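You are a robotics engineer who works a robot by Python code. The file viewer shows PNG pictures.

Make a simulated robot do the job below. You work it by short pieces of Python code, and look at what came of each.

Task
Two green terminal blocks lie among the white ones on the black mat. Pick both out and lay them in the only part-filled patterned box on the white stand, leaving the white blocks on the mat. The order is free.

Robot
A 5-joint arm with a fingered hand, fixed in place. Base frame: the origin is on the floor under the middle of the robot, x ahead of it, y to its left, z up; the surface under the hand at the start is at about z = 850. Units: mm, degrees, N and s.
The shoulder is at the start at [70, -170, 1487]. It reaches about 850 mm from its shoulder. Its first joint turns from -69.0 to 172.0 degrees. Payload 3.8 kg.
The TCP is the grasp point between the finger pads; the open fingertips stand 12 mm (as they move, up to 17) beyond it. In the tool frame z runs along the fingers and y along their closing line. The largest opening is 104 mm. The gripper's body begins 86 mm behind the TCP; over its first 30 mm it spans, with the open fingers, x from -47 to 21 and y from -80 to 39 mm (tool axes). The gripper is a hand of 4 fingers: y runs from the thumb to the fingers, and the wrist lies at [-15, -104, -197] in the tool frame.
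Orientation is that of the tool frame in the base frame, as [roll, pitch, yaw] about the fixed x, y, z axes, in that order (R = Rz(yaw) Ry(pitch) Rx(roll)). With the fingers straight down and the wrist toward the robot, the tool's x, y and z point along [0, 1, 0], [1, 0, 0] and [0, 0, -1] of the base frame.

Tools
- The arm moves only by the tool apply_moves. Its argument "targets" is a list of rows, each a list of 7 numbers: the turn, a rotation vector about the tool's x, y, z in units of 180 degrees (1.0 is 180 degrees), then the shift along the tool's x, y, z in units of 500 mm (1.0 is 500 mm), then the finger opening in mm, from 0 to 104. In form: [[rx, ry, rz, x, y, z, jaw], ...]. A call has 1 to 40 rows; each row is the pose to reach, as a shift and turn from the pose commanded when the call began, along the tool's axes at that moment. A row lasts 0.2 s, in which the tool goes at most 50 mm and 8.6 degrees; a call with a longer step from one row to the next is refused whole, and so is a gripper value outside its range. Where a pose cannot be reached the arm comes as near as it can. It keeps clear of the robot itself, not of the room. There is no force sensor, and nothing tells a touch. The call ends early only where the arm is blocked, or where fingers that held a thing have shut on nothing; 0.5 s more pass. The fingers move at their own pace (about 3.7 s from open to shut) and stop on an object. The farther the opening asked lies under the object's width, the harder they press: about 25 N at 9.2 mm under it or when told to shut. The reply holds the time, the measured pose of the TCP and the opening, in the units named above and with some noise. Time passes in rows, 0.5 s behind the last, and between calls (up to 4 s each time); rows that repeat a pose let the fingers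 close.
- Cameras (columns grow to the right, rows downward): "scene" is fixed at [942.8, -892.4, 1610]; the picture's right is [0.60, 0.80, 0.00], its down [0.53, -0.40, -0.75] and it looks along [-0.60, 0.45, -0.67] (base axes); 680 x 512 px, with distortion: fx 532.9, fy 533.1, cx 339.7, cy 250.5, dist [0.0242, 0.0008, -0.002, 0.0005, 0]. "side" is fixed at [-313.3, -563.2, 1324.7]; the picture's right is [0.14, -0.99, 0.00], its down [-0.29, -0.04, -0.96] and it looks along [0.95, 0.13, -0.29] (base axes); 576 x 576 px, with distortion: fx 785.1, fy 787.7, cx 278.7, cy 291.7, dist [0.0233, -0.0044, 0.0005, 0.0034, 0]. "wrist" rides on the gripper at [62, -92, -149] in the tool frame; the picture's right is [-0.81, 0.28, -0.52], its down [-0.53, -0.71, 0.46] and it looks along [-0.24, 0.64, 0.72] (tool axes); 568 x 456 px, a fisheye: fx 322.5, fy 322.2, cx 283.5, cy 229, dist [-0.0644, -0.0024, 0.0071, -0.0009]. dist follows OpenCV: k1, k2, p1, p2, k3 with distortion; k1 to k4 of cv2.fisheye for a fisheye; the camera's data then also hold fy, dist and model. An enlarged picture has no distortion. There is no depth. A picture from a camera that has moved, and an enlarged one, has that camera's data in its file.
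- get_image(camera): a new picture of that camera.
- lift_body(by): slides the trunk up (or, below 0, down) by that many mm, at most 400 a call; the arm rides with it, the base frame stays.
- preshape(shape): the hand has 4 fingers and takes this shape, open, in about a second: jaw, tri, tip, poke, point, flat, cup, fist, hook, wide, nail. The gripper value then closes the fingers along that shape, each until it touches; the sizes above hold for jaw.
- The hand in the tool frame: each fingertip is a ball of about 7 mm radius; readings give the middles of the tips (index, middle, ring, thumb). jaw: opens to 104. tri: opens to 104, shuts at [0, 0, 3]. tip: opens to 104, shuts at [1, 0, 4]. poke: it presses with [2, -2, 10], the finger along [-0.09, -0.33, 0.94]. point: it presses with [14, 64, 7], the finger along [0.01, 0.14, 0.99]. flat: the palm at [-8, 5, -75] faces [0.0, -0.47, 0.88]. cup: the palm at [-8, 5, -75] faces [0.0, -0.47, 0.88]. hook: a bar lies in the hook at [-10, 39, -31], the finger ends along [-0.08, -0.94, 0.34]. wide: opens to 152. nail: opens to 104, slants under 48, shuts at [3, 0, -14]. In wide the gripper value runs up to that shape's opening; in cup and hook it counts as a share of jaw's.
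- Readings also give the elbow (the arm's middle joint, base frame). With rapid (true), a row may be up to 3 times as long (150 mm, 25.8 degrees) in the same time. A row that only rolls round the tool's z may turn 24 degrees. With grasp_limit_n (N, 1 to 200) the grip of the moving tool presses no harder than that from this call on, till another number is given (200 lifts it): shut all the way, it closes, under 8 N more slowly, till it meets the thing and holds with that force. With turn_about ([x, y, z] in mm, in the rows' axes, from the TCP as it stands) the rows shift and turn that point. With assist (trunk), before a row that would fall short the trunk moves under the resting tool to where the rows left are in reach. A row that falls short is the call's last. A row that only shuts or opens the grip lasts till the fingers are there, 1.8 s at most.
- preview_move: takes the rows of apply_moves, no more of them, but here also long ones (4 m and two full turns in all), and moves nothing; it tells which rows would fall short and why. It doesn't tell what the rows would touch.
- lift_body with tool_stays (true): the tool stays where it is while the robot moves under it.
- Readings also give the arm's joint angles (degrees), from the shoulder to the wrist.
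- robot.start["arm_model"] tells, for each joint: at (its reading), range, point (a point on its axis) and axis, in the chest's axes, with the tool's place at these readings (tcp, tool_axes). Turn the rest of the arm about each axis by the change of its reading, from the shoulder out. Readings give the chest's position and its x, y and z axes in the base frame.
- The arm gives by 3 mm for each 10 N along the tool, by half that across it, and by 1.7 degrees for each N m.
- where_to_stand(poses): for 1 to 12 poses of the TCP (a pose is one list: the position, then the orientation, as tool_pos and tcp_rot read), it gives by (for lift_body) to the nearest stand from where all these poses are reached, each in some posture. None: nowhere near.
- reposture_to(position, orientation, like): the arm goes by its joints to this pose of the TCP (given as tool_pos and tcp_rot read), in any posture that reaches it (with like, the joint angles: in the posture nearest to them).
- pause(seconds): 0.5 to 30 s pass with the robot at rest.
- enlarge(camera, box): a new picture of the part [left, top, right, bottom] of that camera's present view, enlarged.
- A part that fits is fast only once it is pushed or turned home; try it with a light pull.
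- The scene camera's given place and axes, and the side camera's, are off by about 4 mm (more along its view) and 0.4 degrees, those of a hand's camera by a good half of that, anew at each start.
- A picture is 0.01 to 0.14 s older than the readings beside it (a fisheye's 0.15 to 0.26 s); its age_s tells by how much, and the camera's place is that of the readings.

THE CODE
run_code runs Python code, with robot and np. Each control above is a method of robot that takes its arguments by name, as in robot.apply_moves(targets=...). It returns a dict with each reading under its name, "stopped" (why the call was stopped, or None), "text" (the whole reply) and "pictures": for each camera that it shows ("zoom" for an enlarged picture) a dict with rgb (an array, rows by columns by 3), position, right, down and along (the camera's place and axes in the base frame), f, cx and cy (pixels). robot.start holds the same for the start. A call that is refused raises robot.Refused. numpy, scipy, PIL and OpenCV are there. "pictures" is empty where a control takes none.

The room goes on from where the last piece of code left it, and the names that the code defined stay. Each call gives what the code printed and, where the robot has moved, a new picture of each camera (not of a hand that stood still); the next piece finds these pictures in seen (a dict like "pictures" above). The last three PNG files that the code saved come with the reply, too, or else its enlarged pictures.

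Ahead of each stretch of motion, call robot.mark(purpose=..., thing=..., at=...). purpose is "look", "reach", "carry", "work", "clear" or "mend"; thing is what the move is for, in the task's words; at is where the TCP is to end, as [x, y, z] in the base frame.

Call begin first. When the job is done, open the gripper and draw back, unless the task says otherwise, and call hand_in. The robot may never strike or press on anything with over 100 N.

Request:
begin()

```text
The code runs in /workdir/runs/start0.
time: 0.0
tool_pos: [404.1, -271.8, 1152.1]
tcp_rot: [180.0, 0.0, 90.0]
width: 103.5
shape: jaw
fingertips: [[5.6, 57.6, 2.6], [-11.0, 59.7, 4.1], [-27.5, 59.0, -0.6], [-0.6, -59.4, 1.7]]
joint angles: [-53.0, 130.6, 0.0, 136.3, 0.0, -46.3, 130.6]
elbow: [261.9, -426.7, 1593.1]
trunk travel left (down, up): [-939.0, 1.0]
chest position: [-0.7, 0.1, 1486.4]
chest axes: [[1.0, 0.0, -0.0001], [0.0, 1.0, 0.0002], [0.0001, -0.0002, 1.0]]
at 0 s; pictures: scene, wrist, side
```

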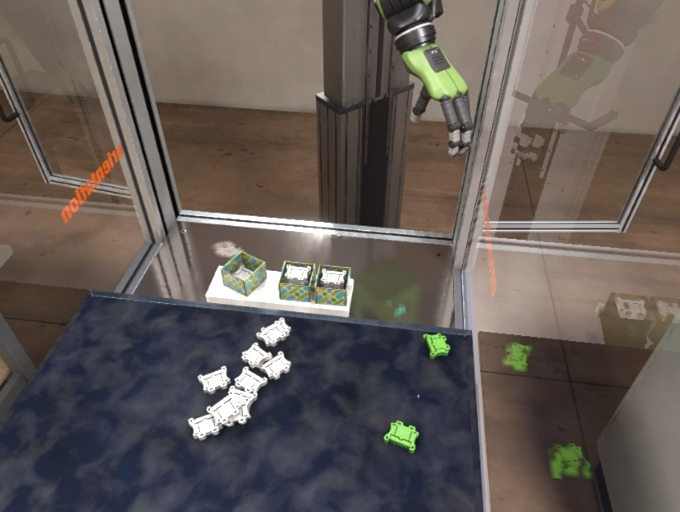

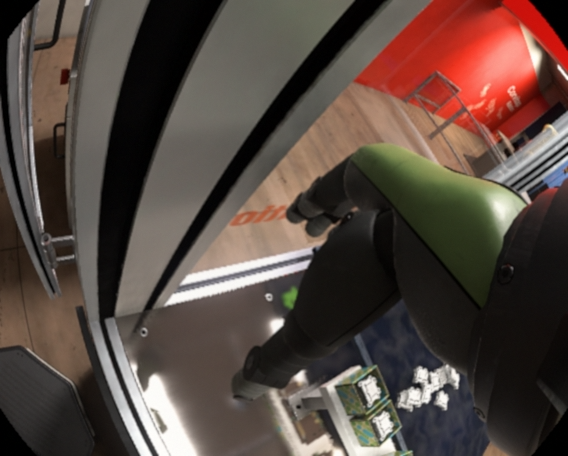

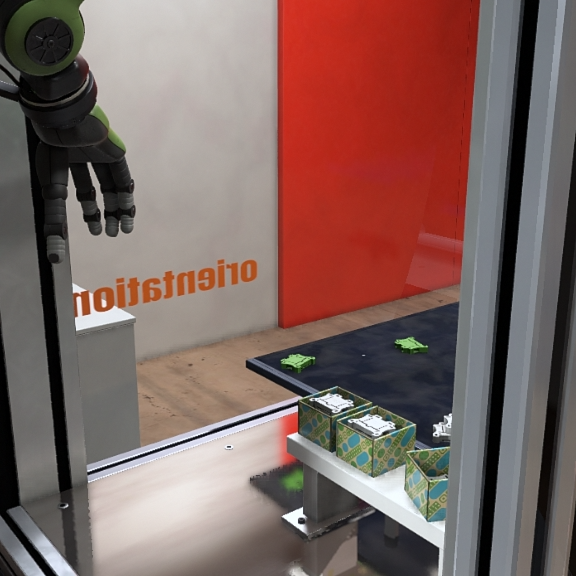

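```python
print(robot.start.keys())
for k,v in robot.start.items():
    if k not in('pictures','text'): print(k,v)
for k,v in robot.start['pictures'].items():
    print(k,{a:b for a,b in v.items() if a!='rgb'})
z1=robot.enlarge(camera='scene',box=[200,220,370,330])
z2=robot.enlarge(camera='scene',box=[370,320,500,470])
z3=robot.enlarge(camera='side',box=[270,330,470,540])
for z in (z1,z2,z3):
    print(z['text']); print({a:b for a,b in z['pictures']['zoom'].items() if a!='rgb'})
```

```text
dict_keys(['stopped', 'text', 'time', 'tool_pos', 'tcp_rot', 'width', 'shape', 'fingertips', 'joint angles', 'elbow', 'trunk travel left (down, up)', 'chest position', 'chest axes', 'pictures', 'arm_model'])
stopped None
time 0.0
tool_pos [404.1, -271.8, 1152.1]
tcp_rot [180.0, 0.0, 90.0]
width 103.5
shape jaw
fingertips [[5.6, 57.6, 2.6], [-11.0, 59.7, 4.1], [-27.5, 59.0, -0.6], [-0.6, -59.4, 1.7]]
joint angles [-53.0, 130.6, 0.0, 136.3, 0.0, -46.3, 130.6]
elbow [261.9, -426.7, 1593.1]
trunk travel left (down, up) [-939.0, 1.0]
chest position [-0.7, 0.1, 1486.4]
chest axes [[1.0, 0.0, -0.0001], [0.0, 1.0, 0.0002], [0.0001, -0.0002, 1.0]]
arm_model {'at': [-53.0, 130.59, 0.0, 136.32, 0.0, -46.31, 130.59], 'range': [[-66.0, 170.0], [-23.0, 147.0], [0.0, 0.0], [2.0, 144.0], [0.0, 0.0], [-115.0, 115.0], [-172.0, 172.0]], 'point': [[69.9, -100.1, 0.1], [69.9, -169.2, 0.1], [122.9, -246.6, 40.0], [264.2, -427.0, 109.5], [291.3, -392.8, 24.6], [299.0, -287.0, -136.3], [332.1, -287.0, -180.2]], 'axis': [[0.0, -1.0, 0.0002], [-0.6019, 0.0002, 0.7986], [0.0, 0.0, 0.0], [0.6064, 0.6507, 0.4569], [0.0, 0.0, 0.0], [0.6064, 0.6507, 0.4569], [0.6018, 0.0, -0.7987]], 'slides': [False, False, False, False, False, False, False], 'tcp': [403.5, -272.0, -333.5], 'tool_axes': [[-0.0001, 1.0, -0.0001], [1.0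, 0.0001, 0.0], [0.0, -0.0001, -1.0]]}
scene {'position': array([ 942.8, -892.4, 1610. ]), 'right': array([0.6002, 0.7999, 0.    ]), 'down': array([ 0.5334, -0.4002, -0.7452]), 'along': array([-0.596 ,  0.4473, -0.6669]), 'f': 532.9, 'cx': 339.7, 'cy': 250.5, 'fy': 533.1, 'dist': array([ 0.0242,  0.0008, -0.002 ,  0.0005,  0.    ]), 'model': 'radial', 'age_s': 0.034}
wrist {'position': array([ 311.3, -209.2, 1301. ]), 'right': array([ 0.2749, -0.8102,  0.5178]), 'down': array([-0.7134, -0.5328, -0.4551]), 'along': array([ 0.6446, -0.2442, -0.7245]), 'f': 322.5, 'cx': 283.5, 'cy': 229.0, 'fy': 322.2, 'dist': array([-0.0644, -0.0024,  0.0071, -0.0009]), 'model': 'fisheye', 'age_s': 0.184}
side {'position': array([-313.3, -563.2, 1324.7]), 'right': array([ 0.1353, -0.9908,  0.    ]), 'down': array([-0.2874, -0.0392, -0.957 ]), 'along': array([ 0.9482,  0.1295, -0.29  ]), 'f': 785.1, 'cx': 278.7, 'cy': 291.7, 'fy': 787.7, 'dist': array([ 0.0233, -0.0044,  0.0005,  0.0034,  0.    ]), 'model': 'radial', 'age_s': 0.026}
4.00 times; it has an f, cx and cy of its own
{'position': array([ 942.8, -892.4, 1610. ]), 'right': array([0.6002, 0.7999, 0.    ]), 'down': array([ 0.5334, -0.4002, -0.7452]), 'along': array([-0.596 ,  0.4473, -0.6669]), 'f': 2133.7, 'cx': 558.5, 'cy': 158.4, 'age_s': 0.034}
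3.43 times; it has an f, cx and cy of its own
{'position': array([ 942.8, -892.4, 1610. ]), 'right': array([0.6002, 0.7999, 0.    ]), 'down': array([ 0.5334, -0.4002, -0.7452]), 'along': array([-0.596 ,  0.4473, -0.6669]), 'f': 1827.2, 'cx': 14.1, 'cy': -238.0, 'age_s': 0.034}
2.76 times; it has an f, cx and cy of its own
{'position': array([-313.3, -563.2, 1324.7]), 'right': array([ 0.1353, -0.9908,  0.    ]), 'down': array([-0.2874, -0.0392, -0.957 ]), 'along': array([ 0.9482,  0.1295, -0.29  ]), 'f': 2166.1, 'cx': 37.3, 'cy': -105.1, 'age_s': 0.026}
at 0 s; pictures: 002_zoom.png, 003_zoom.png, 004_zoom.png
```

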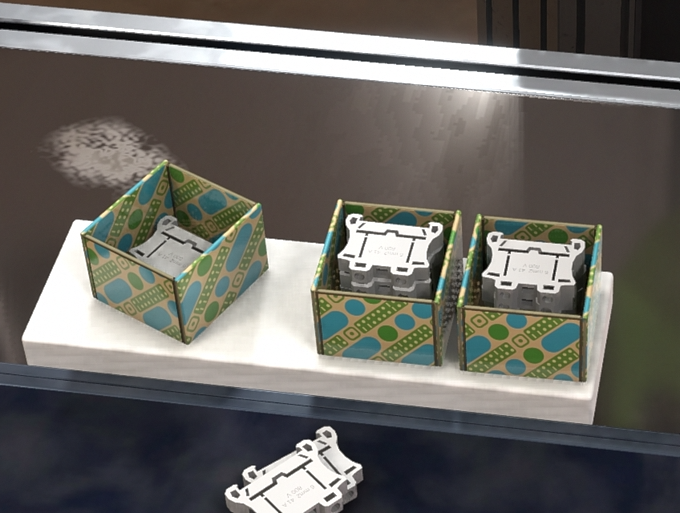

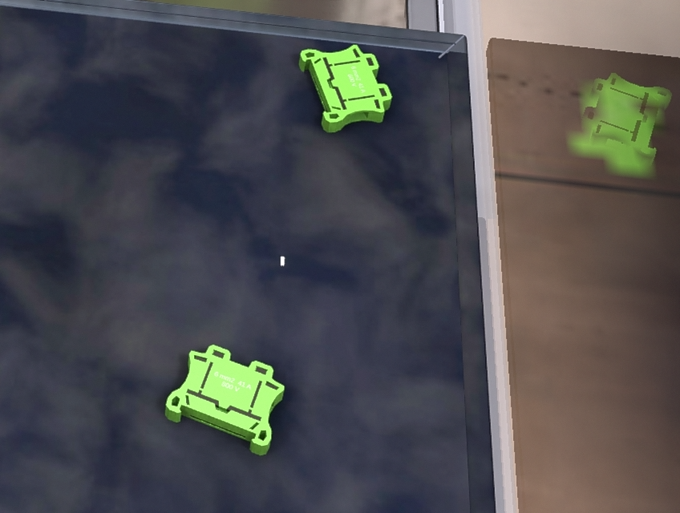

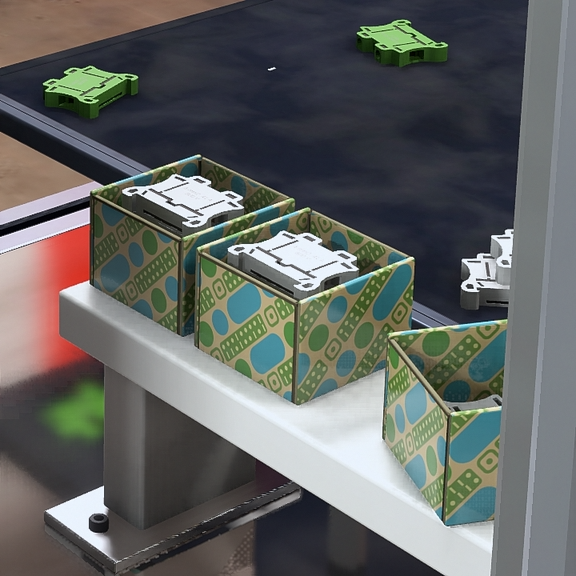

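```python
from PIL import Image
import cv2
Z={}
def zoom(name,cam,box):
    z=robot.enlarge(camera=cam,box=box)['pictures']['zoom']; Z[name]=z; return z
def crop(name,box,s,fn=None):
    im=Image.fromarray(Z[name]['rgb']).crop(box); im=im.resize((im.width*s,im.height*s),Image.BICUBIC)
    if fn: im.save(fn)
    return im
zoom('sA','scene',[407,322,467,367]); zoom('sB','scene',[373,413,433,458])
zoom('dA','side',[270,335,326,391]); zoom('dB','side',[383,318,439,374])
def side_by_side(names,fn):
    ims=[Z[n]['rgb'] for n in names]
    h=max(i.shape[0] for i in ims)
    Image.fromarray(np.hstack([np.pad(i,((0,h-i.shape[0]),(0,0),(0,0))) for i in ims])).save(fn)
side_by_side(['sA','dA'],'A.png'); side_by_side(['sB','dB'],'B.png')
for n in Z: print(n,Z[n]['rgb'].shape,Z[n]['f'],Z[n]['cx'],Z[n]['cy'])
```

```text
sA (513, 680, 3) 6059.1 -764.9 -811.4
sB (513, 680, 3) 6050.8 -376.8 -1840.7
dA (576, 576, 3) 8079.7 90.0 -442.7
dB (576, 576, 3) 8103.6 -1073.7 -269.8
at 0 s; pictures: A.png, B.png
```

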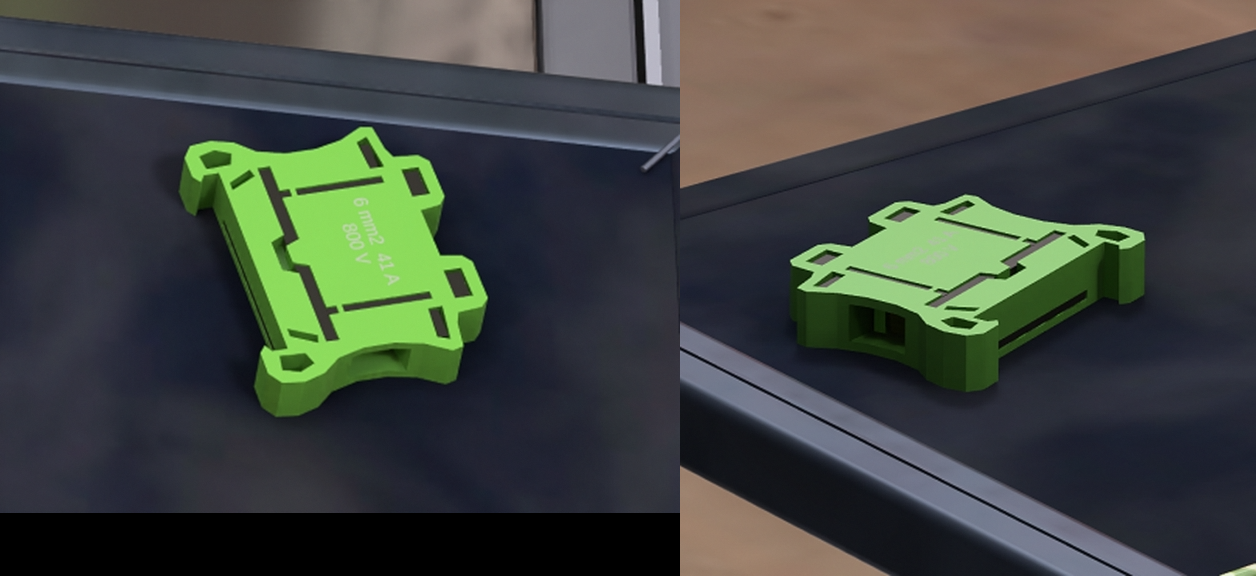

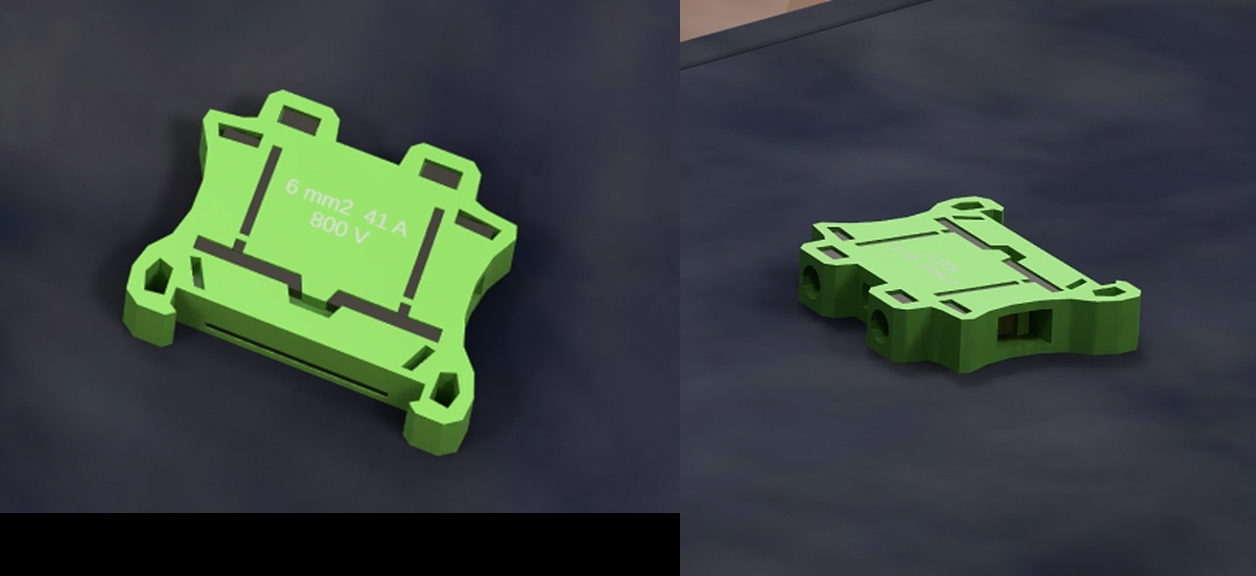

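```python
def ray(c,u,v):
    if isinstance(c,str): c=Z[c]
    f=c['f']; fy=c.get('fy',f)
    if 'dist' in c and c.get('dist') is not None:
        K=np.array([[f,0,c['cx']],[0,fy,c['cy']],[0,0,1.]])
        p=np.array([[[u,v]]],float)
        if c['model']=='fisheye': x,y=cv2.fisheye.undistortPoints(p,K,np.array(c['dist'],float))[0,0]
        else: x,y=cv2.undistortPoints(p,K,np.array(c['dist'],float))[0,0]
    else: x,y=(u-c['cx'])/f,(v-c['cy'])/fy
    d=x*np.array(c['right'])+y*np.array(c['down'])+np.array(c['along'])
    return np.array(c['position'],float),d/np.linalg.norm(d)
def tri(*rs):
    A=np.zeros((3,3));b=np.zeros(3)
    for o,d in rs:
        M=np.eye(3)-np.outer(d,d);A+=M;b+=M@o
    p=np.linalg.solve(A,b)
    return p,[np.linalg.norm(np.cross(p-o,d)) for o,d in rs]
def onz(c,u,v,z):
    o,d=ray(c,u,v); return o+d*(z-o[2])/d[2]
def proj(c,P):
    if isinstance(c,str): c=Z[c]
    P=np.atleast_2d(np.array(P,float))-c['position']
    X=np.stack([P@c['right'],P@c['down'],P@c['along']],1)
    f=c['f']; fy=c.get('fy',f)
    K=np.array([[f,0,c['cx']],[0,fy,c['cy']],[0,0,1.]])
    if c.get('dist') is not None:
        if c['model']=='fisheye': return cv2.fisheye.projectPoints(X[None],np.zeros(3),np.zeros(3),K,np.array(c['dist'],float))[0].reshape(-1,2)
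        return cv2.projectPoints(X,np.zeros(3),np.zeros(3),K,np.array(c['dist'],float))[0].reshape(-1,2)
    return np.stack([X[:,0]/X[:,2]*f+c['cx'],X[:,1]/X[:,2]*fy+c['cy']],1)
np.set_printoptions(precision=1,suppress=True,linewidth=150)
fA={'f1':((215,159),(959,323)),'f2':((294,361),(1117,235)),'t1':((416,181),(822,257)),'t2':((458,282),(902,214)),'c1':((370,152),(829,281)),'c2':((439,322),(958,208))}
fB={'f1':((158,275),(1109,290)),'f2':((446,389),(968,204)),'t1':((299,120),(900,296)),'t2':((441,173),(830,252)),'c1':((239,135),(953,306)),'c2':((477,224),(836,232))}
PA={};PB={}
for F,P,s,d in((fA,PA,'sA','dA'),(fB,PB,'sB','dB')):
    for k,(a,b) in F.items():
        p,e=tri(ray(s,*a),ray(d,b[0]-680,b[1])); P[k]=p; print(s,k,p,np.round(e,1))
Z['sbox']=z1['pictures']['zoom'];Z['dbox']=z3['pictures']['zoom']
zoom('sX','scene',[210,243,286,300]); zoom('dX','side',[385,435,475,525])
side_by_side(['sX','dX'],'X.png')
zoom('sF','scene',[272,250,360,316]); zoom('dF','side',[290,370,420,500])
side_by_side(['sF','dF'],'F.png')
```

```text
sA f1 [ 595.8 -462.3  950.2] [0. 0.]
sA f2 [ 627.4 -478.3  950.3] [0.3 0.3]
sA t1 [ 615.2 -442.8  950.1] [0.1 0.1]
sA t2 [ 631.1 -450.9  950.1] [0.2 0.2]
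sA c1 [ 607.8 -444.5  950.1] [0.3 0.3]
sA c2 [ 634.3 -457.6  950. ] [0.1 0.1]
sB f1 [ 689.2 -623.2  950.2] [0.2 0.2]
sB f2 [ 720.  -605.8  950. ] [0.1 0.1]
sB t1 [ 684.  -596.4  949.9] [0.2 0.2]
sB t2 [ 699.4 -587.5  949.8] [0.2 0.2]
sB c1 [ 681.2 -603.3  949.9] [0.4 0.4]
sB c2 [ 706.8 -588.5  949.9] [0.3 0.3]
at 0 s; pictures: X.png, F.png
```

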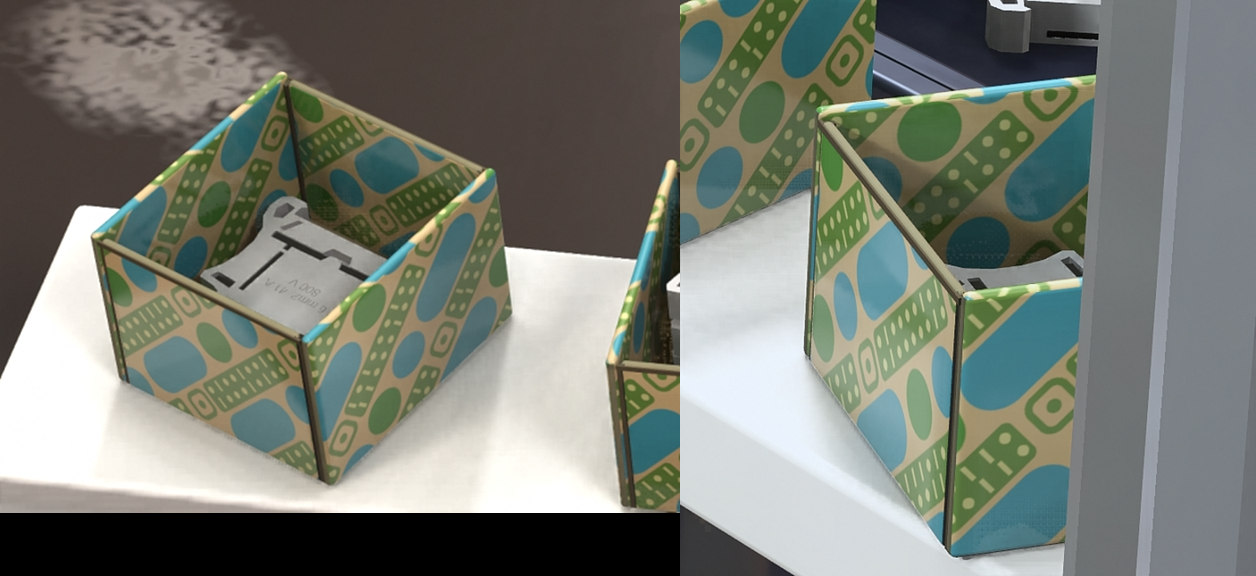

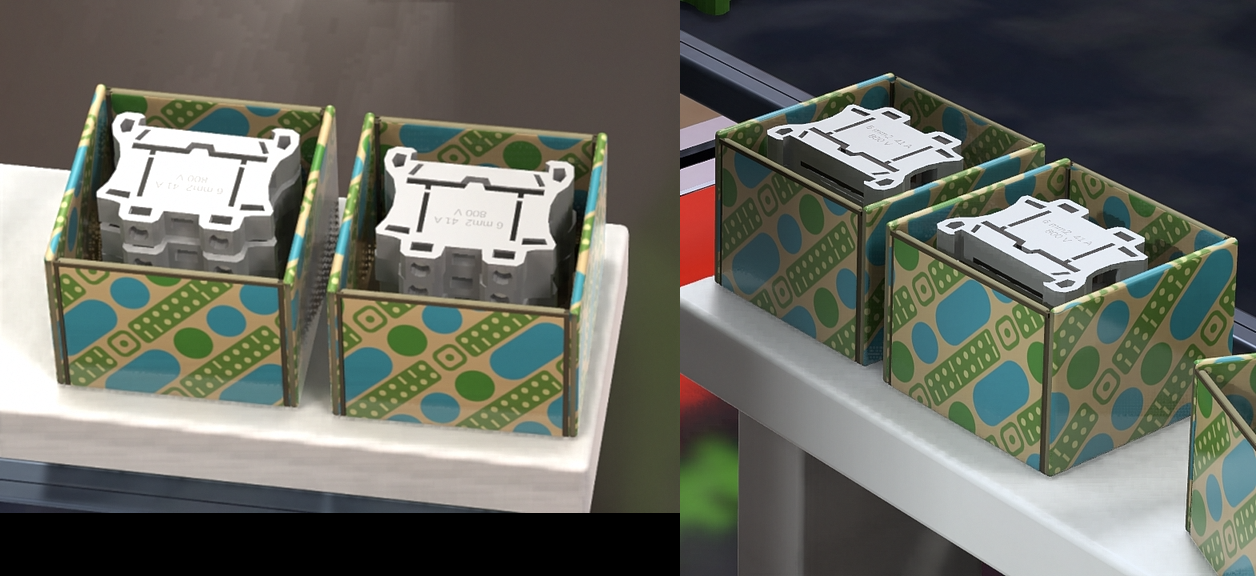

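```python
pr,e=tri(ray('sX',491,171),ray('dX',822-680,110));print('right top',pr,e)
pf,e=tri(ray('sX',282,75),ray('dX',960-680,293));print('far top',pf,e)
pb,e=tri(ray('sX',511,318),ray('dX',808-680,360));print('right bottom',pb,e)
zt=(pr[2]+pf[2])/2
BX=np.array([onz('sX',*p,zt) for p in[(282,75),(491,171),(303,340),(95,238)]]);print(BX,BX.mean(0))
print([np.linalg.norm(BX[i]-BX[i-1]) for i in range(4)])
print('bottom',[onz('sX',*p,pb[2]) for p in[(511,318),(328,484),(123,381)]])
# full boxes
for a,b in [((102,86),(1050,309)),((331,107),(889,222)),((288,282),(1068,161)),((51,260),(1238,240)),((370,114),(863,208)),((603,134),(717,133)),((577,313),(892,75)),((127,125),(1085,284)),((285,140),(956,224))]:
    print(tri(ray('sF',*a),ray('dF',b[0]-680,b[1])))
def rect(c,ctr,z,half=40,s=7):
    if isinstance(c,str): c=Z[c]
    n=int(2*half*s); g=(np.arange(n)-n/2+.5)/s
    X,Y=np.meshgrid(g,-g) # right=+x, up=+y
    P=np.stack([X.ravel()+ctr[0],Y.ravel()+ctr[1],np.full(n*n,z)],1)
    uv=proj(c,P).reshape(n,n,2).astype(np.float32)
    im=cv2.remap(c['rgb'],uv[...,0],uv[...,1],cv2.INTER_CUBIC)
    for k in range(int(np.ceil((ctr[0]-half)/10)),int((ctr[0]+half)/10)+1):
        u=int((k*10-ctr[0])*s+n/2); cv2.line(im,(u,0),(u,8),(255,255,0),1); cv2.putText(im,str(k*10),(u-12,20),0,.35,(255,255,0))
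    for k in range(int(np.ceil((ctr[1]-half)/10)),int(np.floor((ctr[1]+half)/10))+1):
        v=int(-(k*10-ctr[1])*s+n/2); cv2.line(im,(0,v),(8,v),(255,255,0),1); cv2.putText(im,str(k*10),(10,v+4),0,.35,(255,255,0))
    return im
Image.fromarray(np.hstack([rect('sA',[617,-460],950),rect('sB',[698,-604],950)])).save('R.png')
# thickness
for c,top,bot in[('dB',(961-680,319),(961-680,373)),('dB',(1140-680,292),(1138-680,348)),('dA',(965-680,334),(965-680,391))]:
    p=onz(c,*top,950); o,d=ray(c,*bot); t=np.dot(p[:2]-o[:2],d[:2])/np.dot(d[:2],d[:2]); print(p,o+t*d)
```

```text
right top [ 329.1 -591.9  983.3] [np.float64(0.821415635341038), np.float64(0.8214156353408395)]
far top [ 280.8 -609.7  983.6] [np.float64(1.7599090883570327), np.float64(1.7599090883568227)]
right bottom [ 329.4 -591.8  943.7] [np.float64(0.8172415251834214), np.float64(0.8172415251835414)]
[[ 280.8 -611.5  983.5]
 [ 329.3 -592.9  983.5]
 [ 347.9 -644.4  983.5]
 [ 300.3 -662.5  983.5]] [ 314.6 -627.8  983.5]
[np.float64(54.601362835109065), np.float64(51.94029796226366), np.float64(54.77015714261312), np.float64(50.929664568492406)]
bottom [array([ 329.4, -592.7,  943.7]), array([ 347.1, -643.9,  943.7]), array([ 299. , -662.3,  943.7])]
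(array([ 347.8, -562.2,  983.3]), [np.float64(1.203950952163967), np.float64(1.2039509521639493)])
(array([ 384.2, -525.8,  983.4]), [np.float64(0.6839942215324929), np.float64(0.6839942215324779)])
(array([ 422.7, -564. ,  982.7]), [np.float64(0.45311248759988254), np.float64(0.45311248759998013)])
(array([ 387.1, -601.1,  982.9]), [np.float64(0.24092276882433342), np.float64(0.24092276882429342)])
(array([ 390.9, -519.7,  983. ]), [np.float64(0.8657507713763836), np.float64(0.8657507713764991)])
(array([ 426.8, -482.7,  982.7]), [np.float64(0.3815446830310042), np.float64(0.38154468303093336)])
(array([ 466.7, -520.7,  982.5]), [np.float64(0.12653079596220773), np.float64(0.12653079596216793)])
(array([ 362.1, -567.1,  983.3]), [np.float64(1.1224667405392932), np.float64(1.122466740539267)])
(array([ 386.5, -540.1,  982.9]), [np.float64(0.35243737058707025), np.float64(0.35243737058723945)])
[ 676.7 -603.8  950. ] [ 676.7 -604.2  942.6]
[ 689.7 -627.1  950. ] [ 689.7 -627.2  942.2]
[ 592.9 -463.3  950. ] [ 592.9 -463.4  942.5]
at 0 s; pictures: R.png
```

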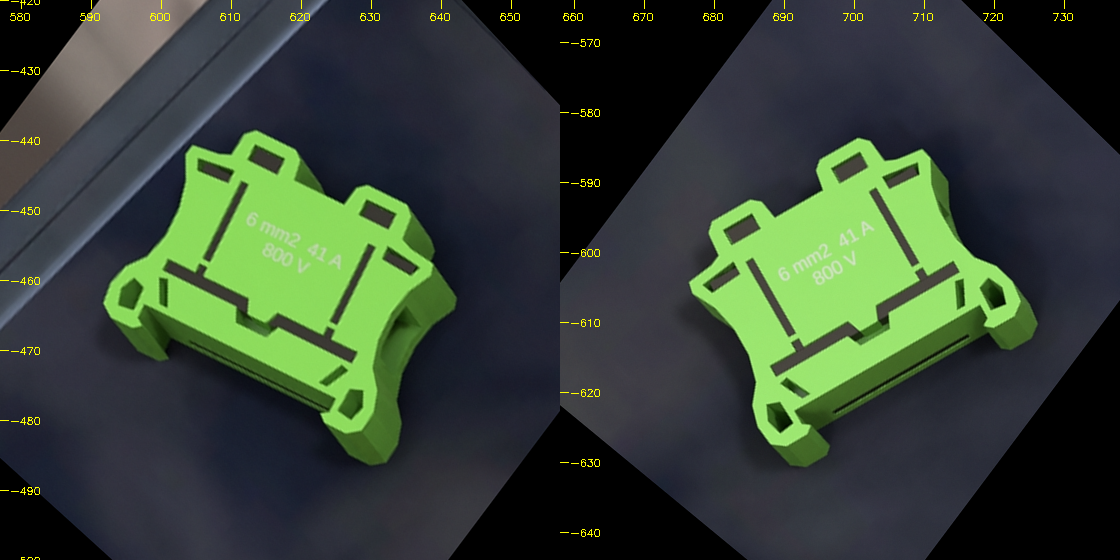

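```python
zoom('sH','scene',[370,30,510,165]); zoom('dH','side',[10,110,170,270])
side_by_side(['sH','dH'],'H.png')
zoom('sC','scene',[410,200,530,380]); zoom('dC','side',[230,320,340,430])
side_by_side(['sC','dC'],'C.png')
w=robot.get_image(camera='wrist')['pictures']['wrist']; Z['w0']=w
Image.fromarray(w['rgb']).resize((1136,912),Image.BICUBIC).save('W.png')
```

```text
at 0 s; pictures: H.png, C.png, W.png
```

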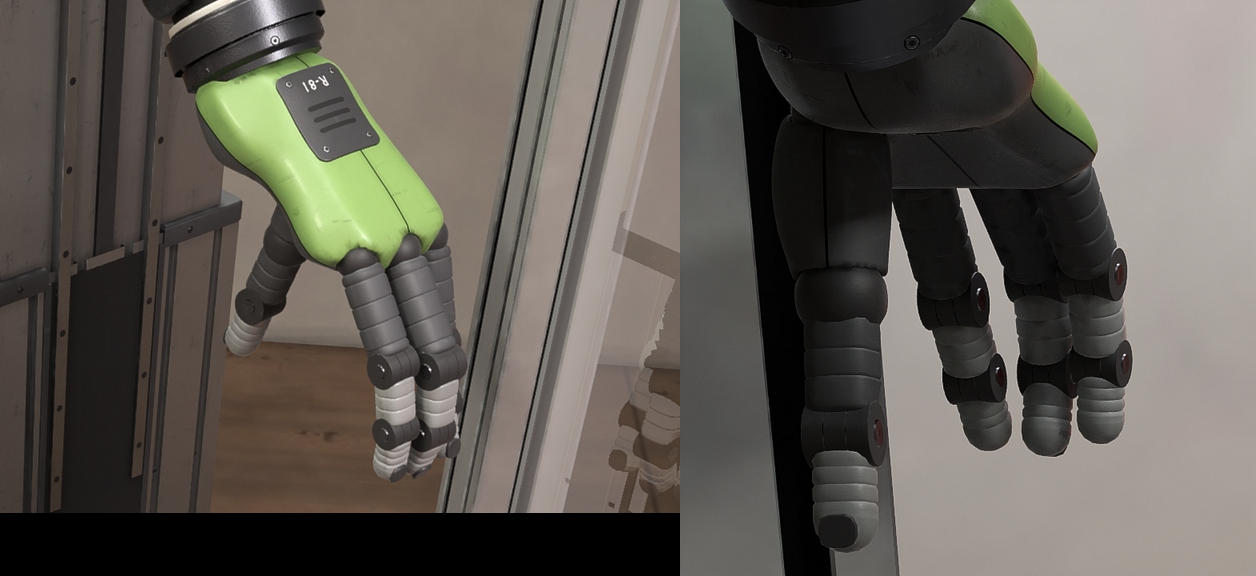

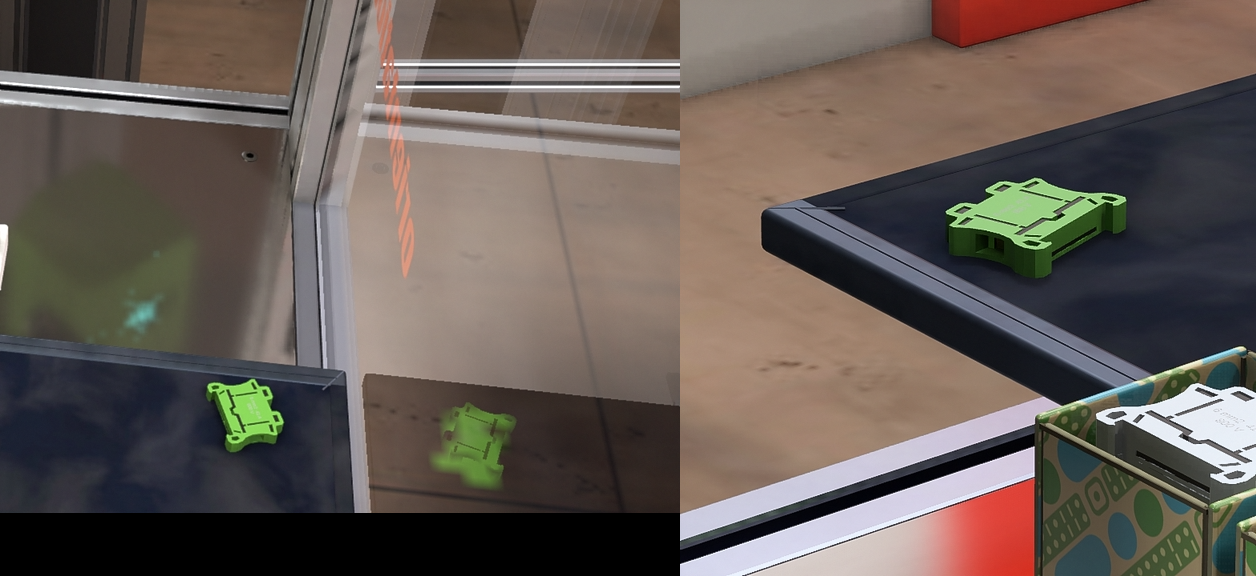

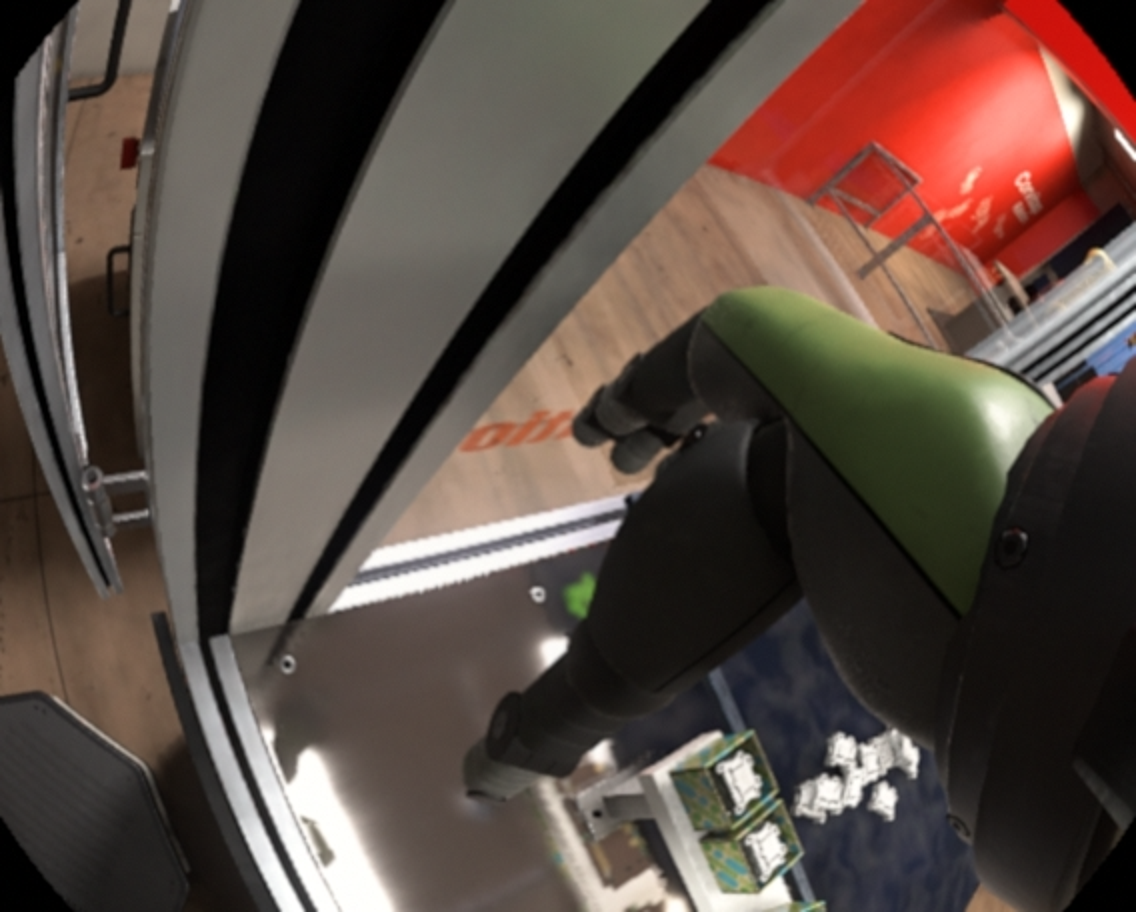

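```python
S=robot.start['pictures']; Z['S']=S['scene'];Z['D']=S['side']
mc,e=tri(ray('sC',345,372),ray('dC',765-680,209));print('mat corner',mc,e)
mr=onz('sC',364,374,mc[2]);print('refl',mr)
m2=onz('S',91,291,mc[2]);print('other corner',m2)
U=(mc-m2);U/=np.linalg.norm(U);V=np.array([U[1],-U[0],0]);print(U*100,np.degrees(np.arctan2(U[1],U[0])))
def uv(p): p=np.array(p); return np.array([p@U,p@V,p[...,2]]).T
print('mat corner',uv(mc),'refl',uv(mr),'other',uv(m2))
print('A',uv(onz('sC',247,412,950)),'A refl',uv(onz('sC',478,438,950)))
bolt,e=tri(ray('sC',249,156),ray('D',63,505));print('bolt',bolt,uv(bolt),e)
for n,p in dict(postR_in=(291,128),postR_b=(293,204),postR_c=(345,206),sill=(0,98)).items(): print(n,uv(onz('sC',*p,850)))
for n,p in dict(postL=(178,222),postL2=(163,240),postL3=(148,240)).items(): print(n,uv(onz('S',*p,850)))
print('tcp',uv(robot.start['tool_pos']),'elbow',uv(robot.start['elbow']),'cam',uv(S['wrist']['position']),'shoulder',uv([70,-170,1487]))
print('B',uv([698,-604,950]),'box',uv(BX.mean(0)))
from scipy.spatial.transform import Rotation as Rot
from scipy.optimize import least_squares
AM=robot.start['arm_model']
def fk(q,h):
    R=np.eye(3);t=np.zeros(3);pts=[]
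    for i in range(7):
        a=np.array(AM['axis'][i]);p=np.array(AM['point'][i]);pts.append(R@p+t)
        if np.linalg.norm(a)<.5: continue
        Ri=Rot.from_rotvec(a/np.linalg.norm(a)*np.radians(q[i]-AM['at'][i])).as_matrix()
        t=t+R@(p-Ri@p);R=R@Ri
    off=np.array([0,0,h])
    return R@np.array(AM['tcp'])+t+off, R@np.array(AM['tool_axes']).T, np.array(pts)+off
J=[0,1,3,5,6]
def ik(p,Rt,q0=None,h0=1400):
    x0=np.r_[np.array(AM['at'] if q0 is None else q0)[J],h0]
    lo=np.r_[np.array(AM['range'])[J,0],548];hi=np.r_[np.array(AM['range'])[J,1],1487.4]
    x0=np.clip(x0,lo+1e-3,hi-1e-3)
    def f(x):
        q=np.zeros(7);q[J]=x[:5];pp,RR,_=fk(q,x[5])
        return np.r_[pp-p,5*np.degrees(Rot.from_matrix(RR@Rt.T).as_rotvec()),1e-4*(x[5]-h0)]
    r=least_squares(f,x0,bounds=(lo,hi));q=np.zeros(7);q[J]=r.x[:5]
    return q,r.x[5],np.linalg.norm(r.fun[:3]),np.linalg.norm(r.fun[3:6])/5
def Rdown(yaw): return Rot.from_euler('xyz',[180,0,yaw],degrees=True).as_matrix()
for n,p in dict(A=[617,-458,955],B=[698,-603,955],X=[314.6,-627.8,990]).items():
    for yaw in range(-90,181,15):
        q,h,e1,e2=ik(np.array(p),Rdown(yaw)); pts=fk(q,h)[2]
        print(n,yaw,q[J],round(h),round(e1,1),round(e2,1),'elbow',uv(pts[3]),'wrist',uv(pts[5]))
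```

```text
mat corner [ 627.9 -391.5  942.6] [np.float64(0.30370736708348484), np.float64(0.3037073670834132)]
refl [ 635.2 -383.7  942.6]
other corner [ 173.3 -850.7  942.6]
[70.3 71.1  0. ] 45.292308621012666
mat corner [163.4 721.7 942.6] refl [174.2 721.4 942.6] other [-482.7  721.7  942.6]
A [108.1 763.3 950. ] A refl [230.6 764.1 950. ]
bolt [ 401.9 -227.7  853.7] [120.9 445.8 853.7] [np.float64(0.18794848206641743), np.float64(0.1879484820664563)]
postR_in [152.8 405.6 850. ]
postR_b [152.6 489.2 850. ]
postR_c [189.4 486.2 850. ]
sill [-70.  400.6 850. ]
postL [-463.1  410.8  850. ]
postL2 [-473.   475.4  850. ]
postL3 [-505.2  479.9  850. ]
tcp [  91.1  478.4 1152.1] elbow [-119.   486.3 1593.1] cam [  70.3  368.4 1301. ] shoulder [ -71.6  169.3 1487. ]
B [ 61.8 921.  950. ] box [-224.9  665.2  983.5]
A -90 [-66.  147.   27.3 108.6 -20.4] 1081 64.5 30.2 elbow [ -11.   492.2 1169.5] wrist [  58.9  768.5 1165.5]
A -75 [  60.9   25.1   31.5 -115.   141.9] 1301 55.8 14.2 elbow [  25.7  471.4 1177.8] wrist [ 133.4  735.2 1171.9]
A -60 [  53.8   26.1   42.2 -113.4  127.6] 1316 53.9 16.5 elbow [   8.   461.3 1159.7] wrist [ 123.4  721.5 1174. ]
A -45 [  48.2   27.5   51.5 -110.2  113. ] 1320 51.1 17.7 elbow [ -10.9  452.7 1141.2] wrist [ 111.9  707.7 1174.5]
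A -30 [  44.2   29.1   60.3 -107.4   98.2] 1307 47.6 17.4 elbow [ -28.3  447.1 1115.3] wrist [ 102.3  693.9 1172.6]
A -15 [  42.    30.6   67.7 -104.8   83.7] 1285 42.0 15.4 elbow [ -40.8  444.8 1087.1] wrist [  96.5  680.9 1168.6]
A 0 [-56.  115.  102.1 -40.  172. ] 1295 123.9 42.5 elbow [-194.2  481.6 1351.2] wrist [ -70.8  567.3 1109. ]
A 15 [-61.7 125.1  92.9 -28.5 172. ] 1303 90.8 34.2 elbow [-137.4  496.3 1369.9] wrist [ -46.1  606.3 1123.4]
A 30 [-66.  132.7  84.9 -18.9 172. ] 1308 59.1 24.7 elbow [ -91.7  502.3 1374.8] wrist [ -16.5  635.5 1134.3]
A 45 [-66.  137.4  80.3 -11.  172. ] 1292 24.5 15.8 elbow [ -65.4  501.2 1367.1] wrist [  12.3  654.1 1139.5]
A 60 [-66.  140.2  76.9  -5.1 165.3] 1283 7.3 7.7 elbow [ -49.3  499.5 1362.4] wrist [  31.4  665.7 1145.3]
A 75 [-65.6 141.9  73.6   1.7 154.9] 1273 0.0 0.0 elbow [ -40.   497.7 1356.9] wrist [  43.7  677.4 1152.2]
A 90 [-53.  137.8  72.8  17.2 137.8] 1184 0.0 0.0 elbow [ -79.5  484.6 1311.4] wrist [  24.4  697.  1152.2]
A 105 [-43.7 138.4  62.3  41.3 127.2] 1067 0.0 0.0 elbow [ -92.6  467.2 1230.5] wrist [  10.7  721.  1152.2]
A 120 [-38.9 140.   55.7  56.7 117.4] 997 16.9 3.4 elbow [ -95.   454.8 1181.2] wrist [   2.   721.5 1154.4]
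A 135 [-38.4 138.8  57.7  60.8 103.8] 1011 36.1 7.0 elbow [-102.   455.3 1192.8] wrist [  -3.5  720.4 1158.2]
A 150 [-39.8 138.6  57.4  66.8  89.9] 1026 52.2 10.0 elbow [ -99.7  458.6 1202.7] wrist [  -2.8  723.6 1162.7]
A 165 [-43.3 139.9  54.5  74.4  75.8] 1040 63.7 12.3 elbow [ -86.   464.5 1208.9] wrist [   6.4  730.9 1167.4]
A 180 [-49.1 142.4  48.7  83.6  61.2] 1054 69.4 13.7 elbow [ -61.5  472.6 1208.2] wrist [  25.   741.6 1170.9]
B -90 [-66.  144.2  21.7  98.3 -25. ] 1067 157.3 39.2 elbow [ -26.5  495.7 1152. ] wrist [  24.7  775.4 1172. ]
B -75 [  66.1   33.5   27.1 -101.5  132.7] 1259 131.8 24.9 elbow [ -14.1  493.1 1171.4] wrist [  53.4  770.  1175.3]
B -60 [ 61.7  34.4  31.9 -96.8 118. ] 1270 121.4 25.3 elbow [ -24.1  489.  1163.6] wrist [  45.6  765.2 1173.1]
B -45 [ 58.7  35.4  35.9 -91.6 103.1] 1271 109.6 24.7 elbow [ -33.6  486.1 1152.6] wrist [  37.9  761.4 1169.4]
B -30 [ 57.1  36.2  38.7 -86.   88.2] 1264 96.3 23.0 elbow [ -40.4  484.8 1140.2] wrist [  32.2  759.4 1164.5]
B -15 [-53.8 114.5  80.4 -25.4 172. ] 1233 153.5 54.9 elbow [-198.6  479.2 1291.9] wrist [-116.1  661.5 1088.9]
B 0 [-61.8 124.1  66.3  -8.7 172. ] 1226 116.0 46.2 elbow [-142.9  495.7 1290.3] wrist [ -94.6  710.6 1109.5]
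B 15 [-66.  130.   54.7   5.1 172. ] 1207 84.0 35.9 elbow [-106.9  502.  1268.6] wrist [ -70.3  743.7 1122.2]
B 30 [-66.  133.6  46.1  16.9 172. ] 1166 55.5 25.5 elbow [ -86.6  502.3 1234.8] wrist [ -49.5  763.9 1128.1]
B 45 [-66.  137.3  34.5  31.6 172. ] 1108 33.1 16.1 elbow [ -65.6  501.3 1182.8] wrist [ -29.   779.6 1133.4]
B 60 [-66.  139.5  27.7  40.1 164.5] 1075 31.3 8.5 elbow [ -53.2  500.  1152.9] wrist [ -15.9  782.2 1138.3]
B 75 [-66.  140.9  24.9  45.  154. ] 1063 37.7 5.2 elbow [ -45.4  499.  1143.2] wrist [  -5.5  781.2 1144. ]
B 90 [-61.  140.6  28.2  48.3 140.8] 1041 52.3 8.9 elbow [ -52.5  493.6 1142.8] wrist [  -9.3  775.3 1147.3]
B 105 [-55.2 139.5  33.3  51.4 126.8] 1024 71.6 12.7 elbow [ -66.7  486.5 1147.8] wrist [ -19.8  767.6 1150.3]
B 120 [-51.7 138.5  36.9  55.5 112.8] 1022 91.1 16.3 elbow [ -77.7  481.9 1156.3] wrist [ -28.1  762.5 1154.8]
B 135 [-50.5 137.8  38.7  60.6  98.6] 1029 109.1 19.6 elbow [ -83.4  480.4 1166.1] wrist [ -32.6  760.8 1160.3]
B 150 [-51.6 137.8  38.4  66.9  84. ] 1042 124.3 22.2 elbow [ -81.4  482.3 1175.2] wrist [ -31.2  762.7 1166.3]
B 165 [-55.1 138.7  35.8  74.   69.1] 1060 135.9 24.2 elbow [ -71.1  487.  1181.6] wrist [ -22.8  767.7 1171.8]
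B 180 [-60.5 140.3  31.2  81.5  53.9] 1081 144.0 25.3 elbow [ -54.9  493.2 1183.9] wrist [  -8.4  774.3 1175.8]
X -90 [-66.  120.5  17.1 115.  -37.2] 1133 109.9 49.0 elbow [-160.   494.9 1176. ] wrist [-224.6  772.4 1183.7]
X -75 [ 44.3  42.6   7.3 -84.9 125.9] 1487 5.4 0.8 elbow [ -97.   469.6 1329.4] wrist [-127.9  712.7 1183.9]
X -60 [ 34.1  41.7  23.5 -87.9 117. ] 1487 18.9 3.1 elbow [-114.6  446.1 1294.3] wrist [-113.1  704.7 1174.5]
X -45 [ 21.2  41.4  43.8 -90.5 110.8] 1487 22.9 5.3 elbow [-146.7  411.9 1261. ] wrist [ -95.1  675.9 1166.6]
X -30 [ 10.4  42.2  58.5 -88.  105. ] 1487 24.1 6.9 elbow [-180.9  382.4 1245.7] wrist [ -90.9  638.9 1160.3]
X -15 [  0.9  43.8  69.  -81.8  99.8] 1487 25.8 8.2 elbow [-214.8  357.9 1243.1] wrist [ -98.7  602.4 1153.7]
X 0 [ -8.9  46.5  76.9 -72.2  96.2] 1487 27.1 9.4 elbow [-250.9  337.1 1251.9] wrist [-118.7  566.6 1146.8]
X 15 [-66.   91.9  91.4 -36.8 156. ] 1455 21.6 11.7 elbow [-296.5  423.4 1432.6] wrist [-231.   522.  1173.3]
X 30 [-66.   94.3  88.2 -29.3 146.3] 1454 8.4 5.1 elbow [-287.   431.9 1437.5] wrist [-231.6  542.3 1180.6]
X 45 [-63.8  93.8  84.5 -19.8 132.8] 1452 0.0 0.0 elbow [-288.4  430.8 1436.1] wrist [-239.3  560.7 1187.2]
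X 60 [-55.6  86.   79.5  -7.1 110.5] 1454 0.0 0.0 elbow [-313.9  404.9 1416. ] wrist [-265.9  568.  1187.2]
X 75 [-53.   84.2  73.5   7.5  96.2] 1449 0.0 0.0 elbow [-318.   399.5 1404.4] wrist [-289.7  581.9 1187.2]
X 90 [-53.   85.7  67.6  22.4  85.7] 1433 0.0 0.0 elbow [-313.5  405.1 1393.7] wrist [-309.   601.5 1187.2]
X 105 [-54.1  88.9  61.7  37.3  76.8] 1407 0.0 0.0 elbow [-303.8  416.2 1379.8] wrist [-322.7  625.5 1187.2]
X 120 [-55.9  93.1  55.5  52.   68.5] 1375 0.0 0.0 elbow [-289.6  429.9 1361.1] wrist [-329.6  652.1 1187.2]
X 135 [-58.2  97.8  48.9  66.5  60.1] 1338 0.0 0.0 elbow [-271.4  444.5 1337.3] wrist [-329.4  679.7 1187.2]
X 150 [-61.4 102.9  41.7  80.6  51. ] 1298 0.0 0.0 elbow [-249.7  458.8 1308.7] wrist [-322.1  706.3 1187.2]
X 165 [-65.7 107.9  33.7  94.   40.7] 1260 0.0 0.0 elbow [-225.4  472.2 1276.1] wrist [-308.2  730.  1187.2]
X 180 [-66.  113.   18.  115.   32.8] 1167 8.8 3.7 elbow [-199.6  483.3 1194. ] wrist [-295.1  751.6 1183.8]
at 0 s; pictures: none, as the robot has not moved
```

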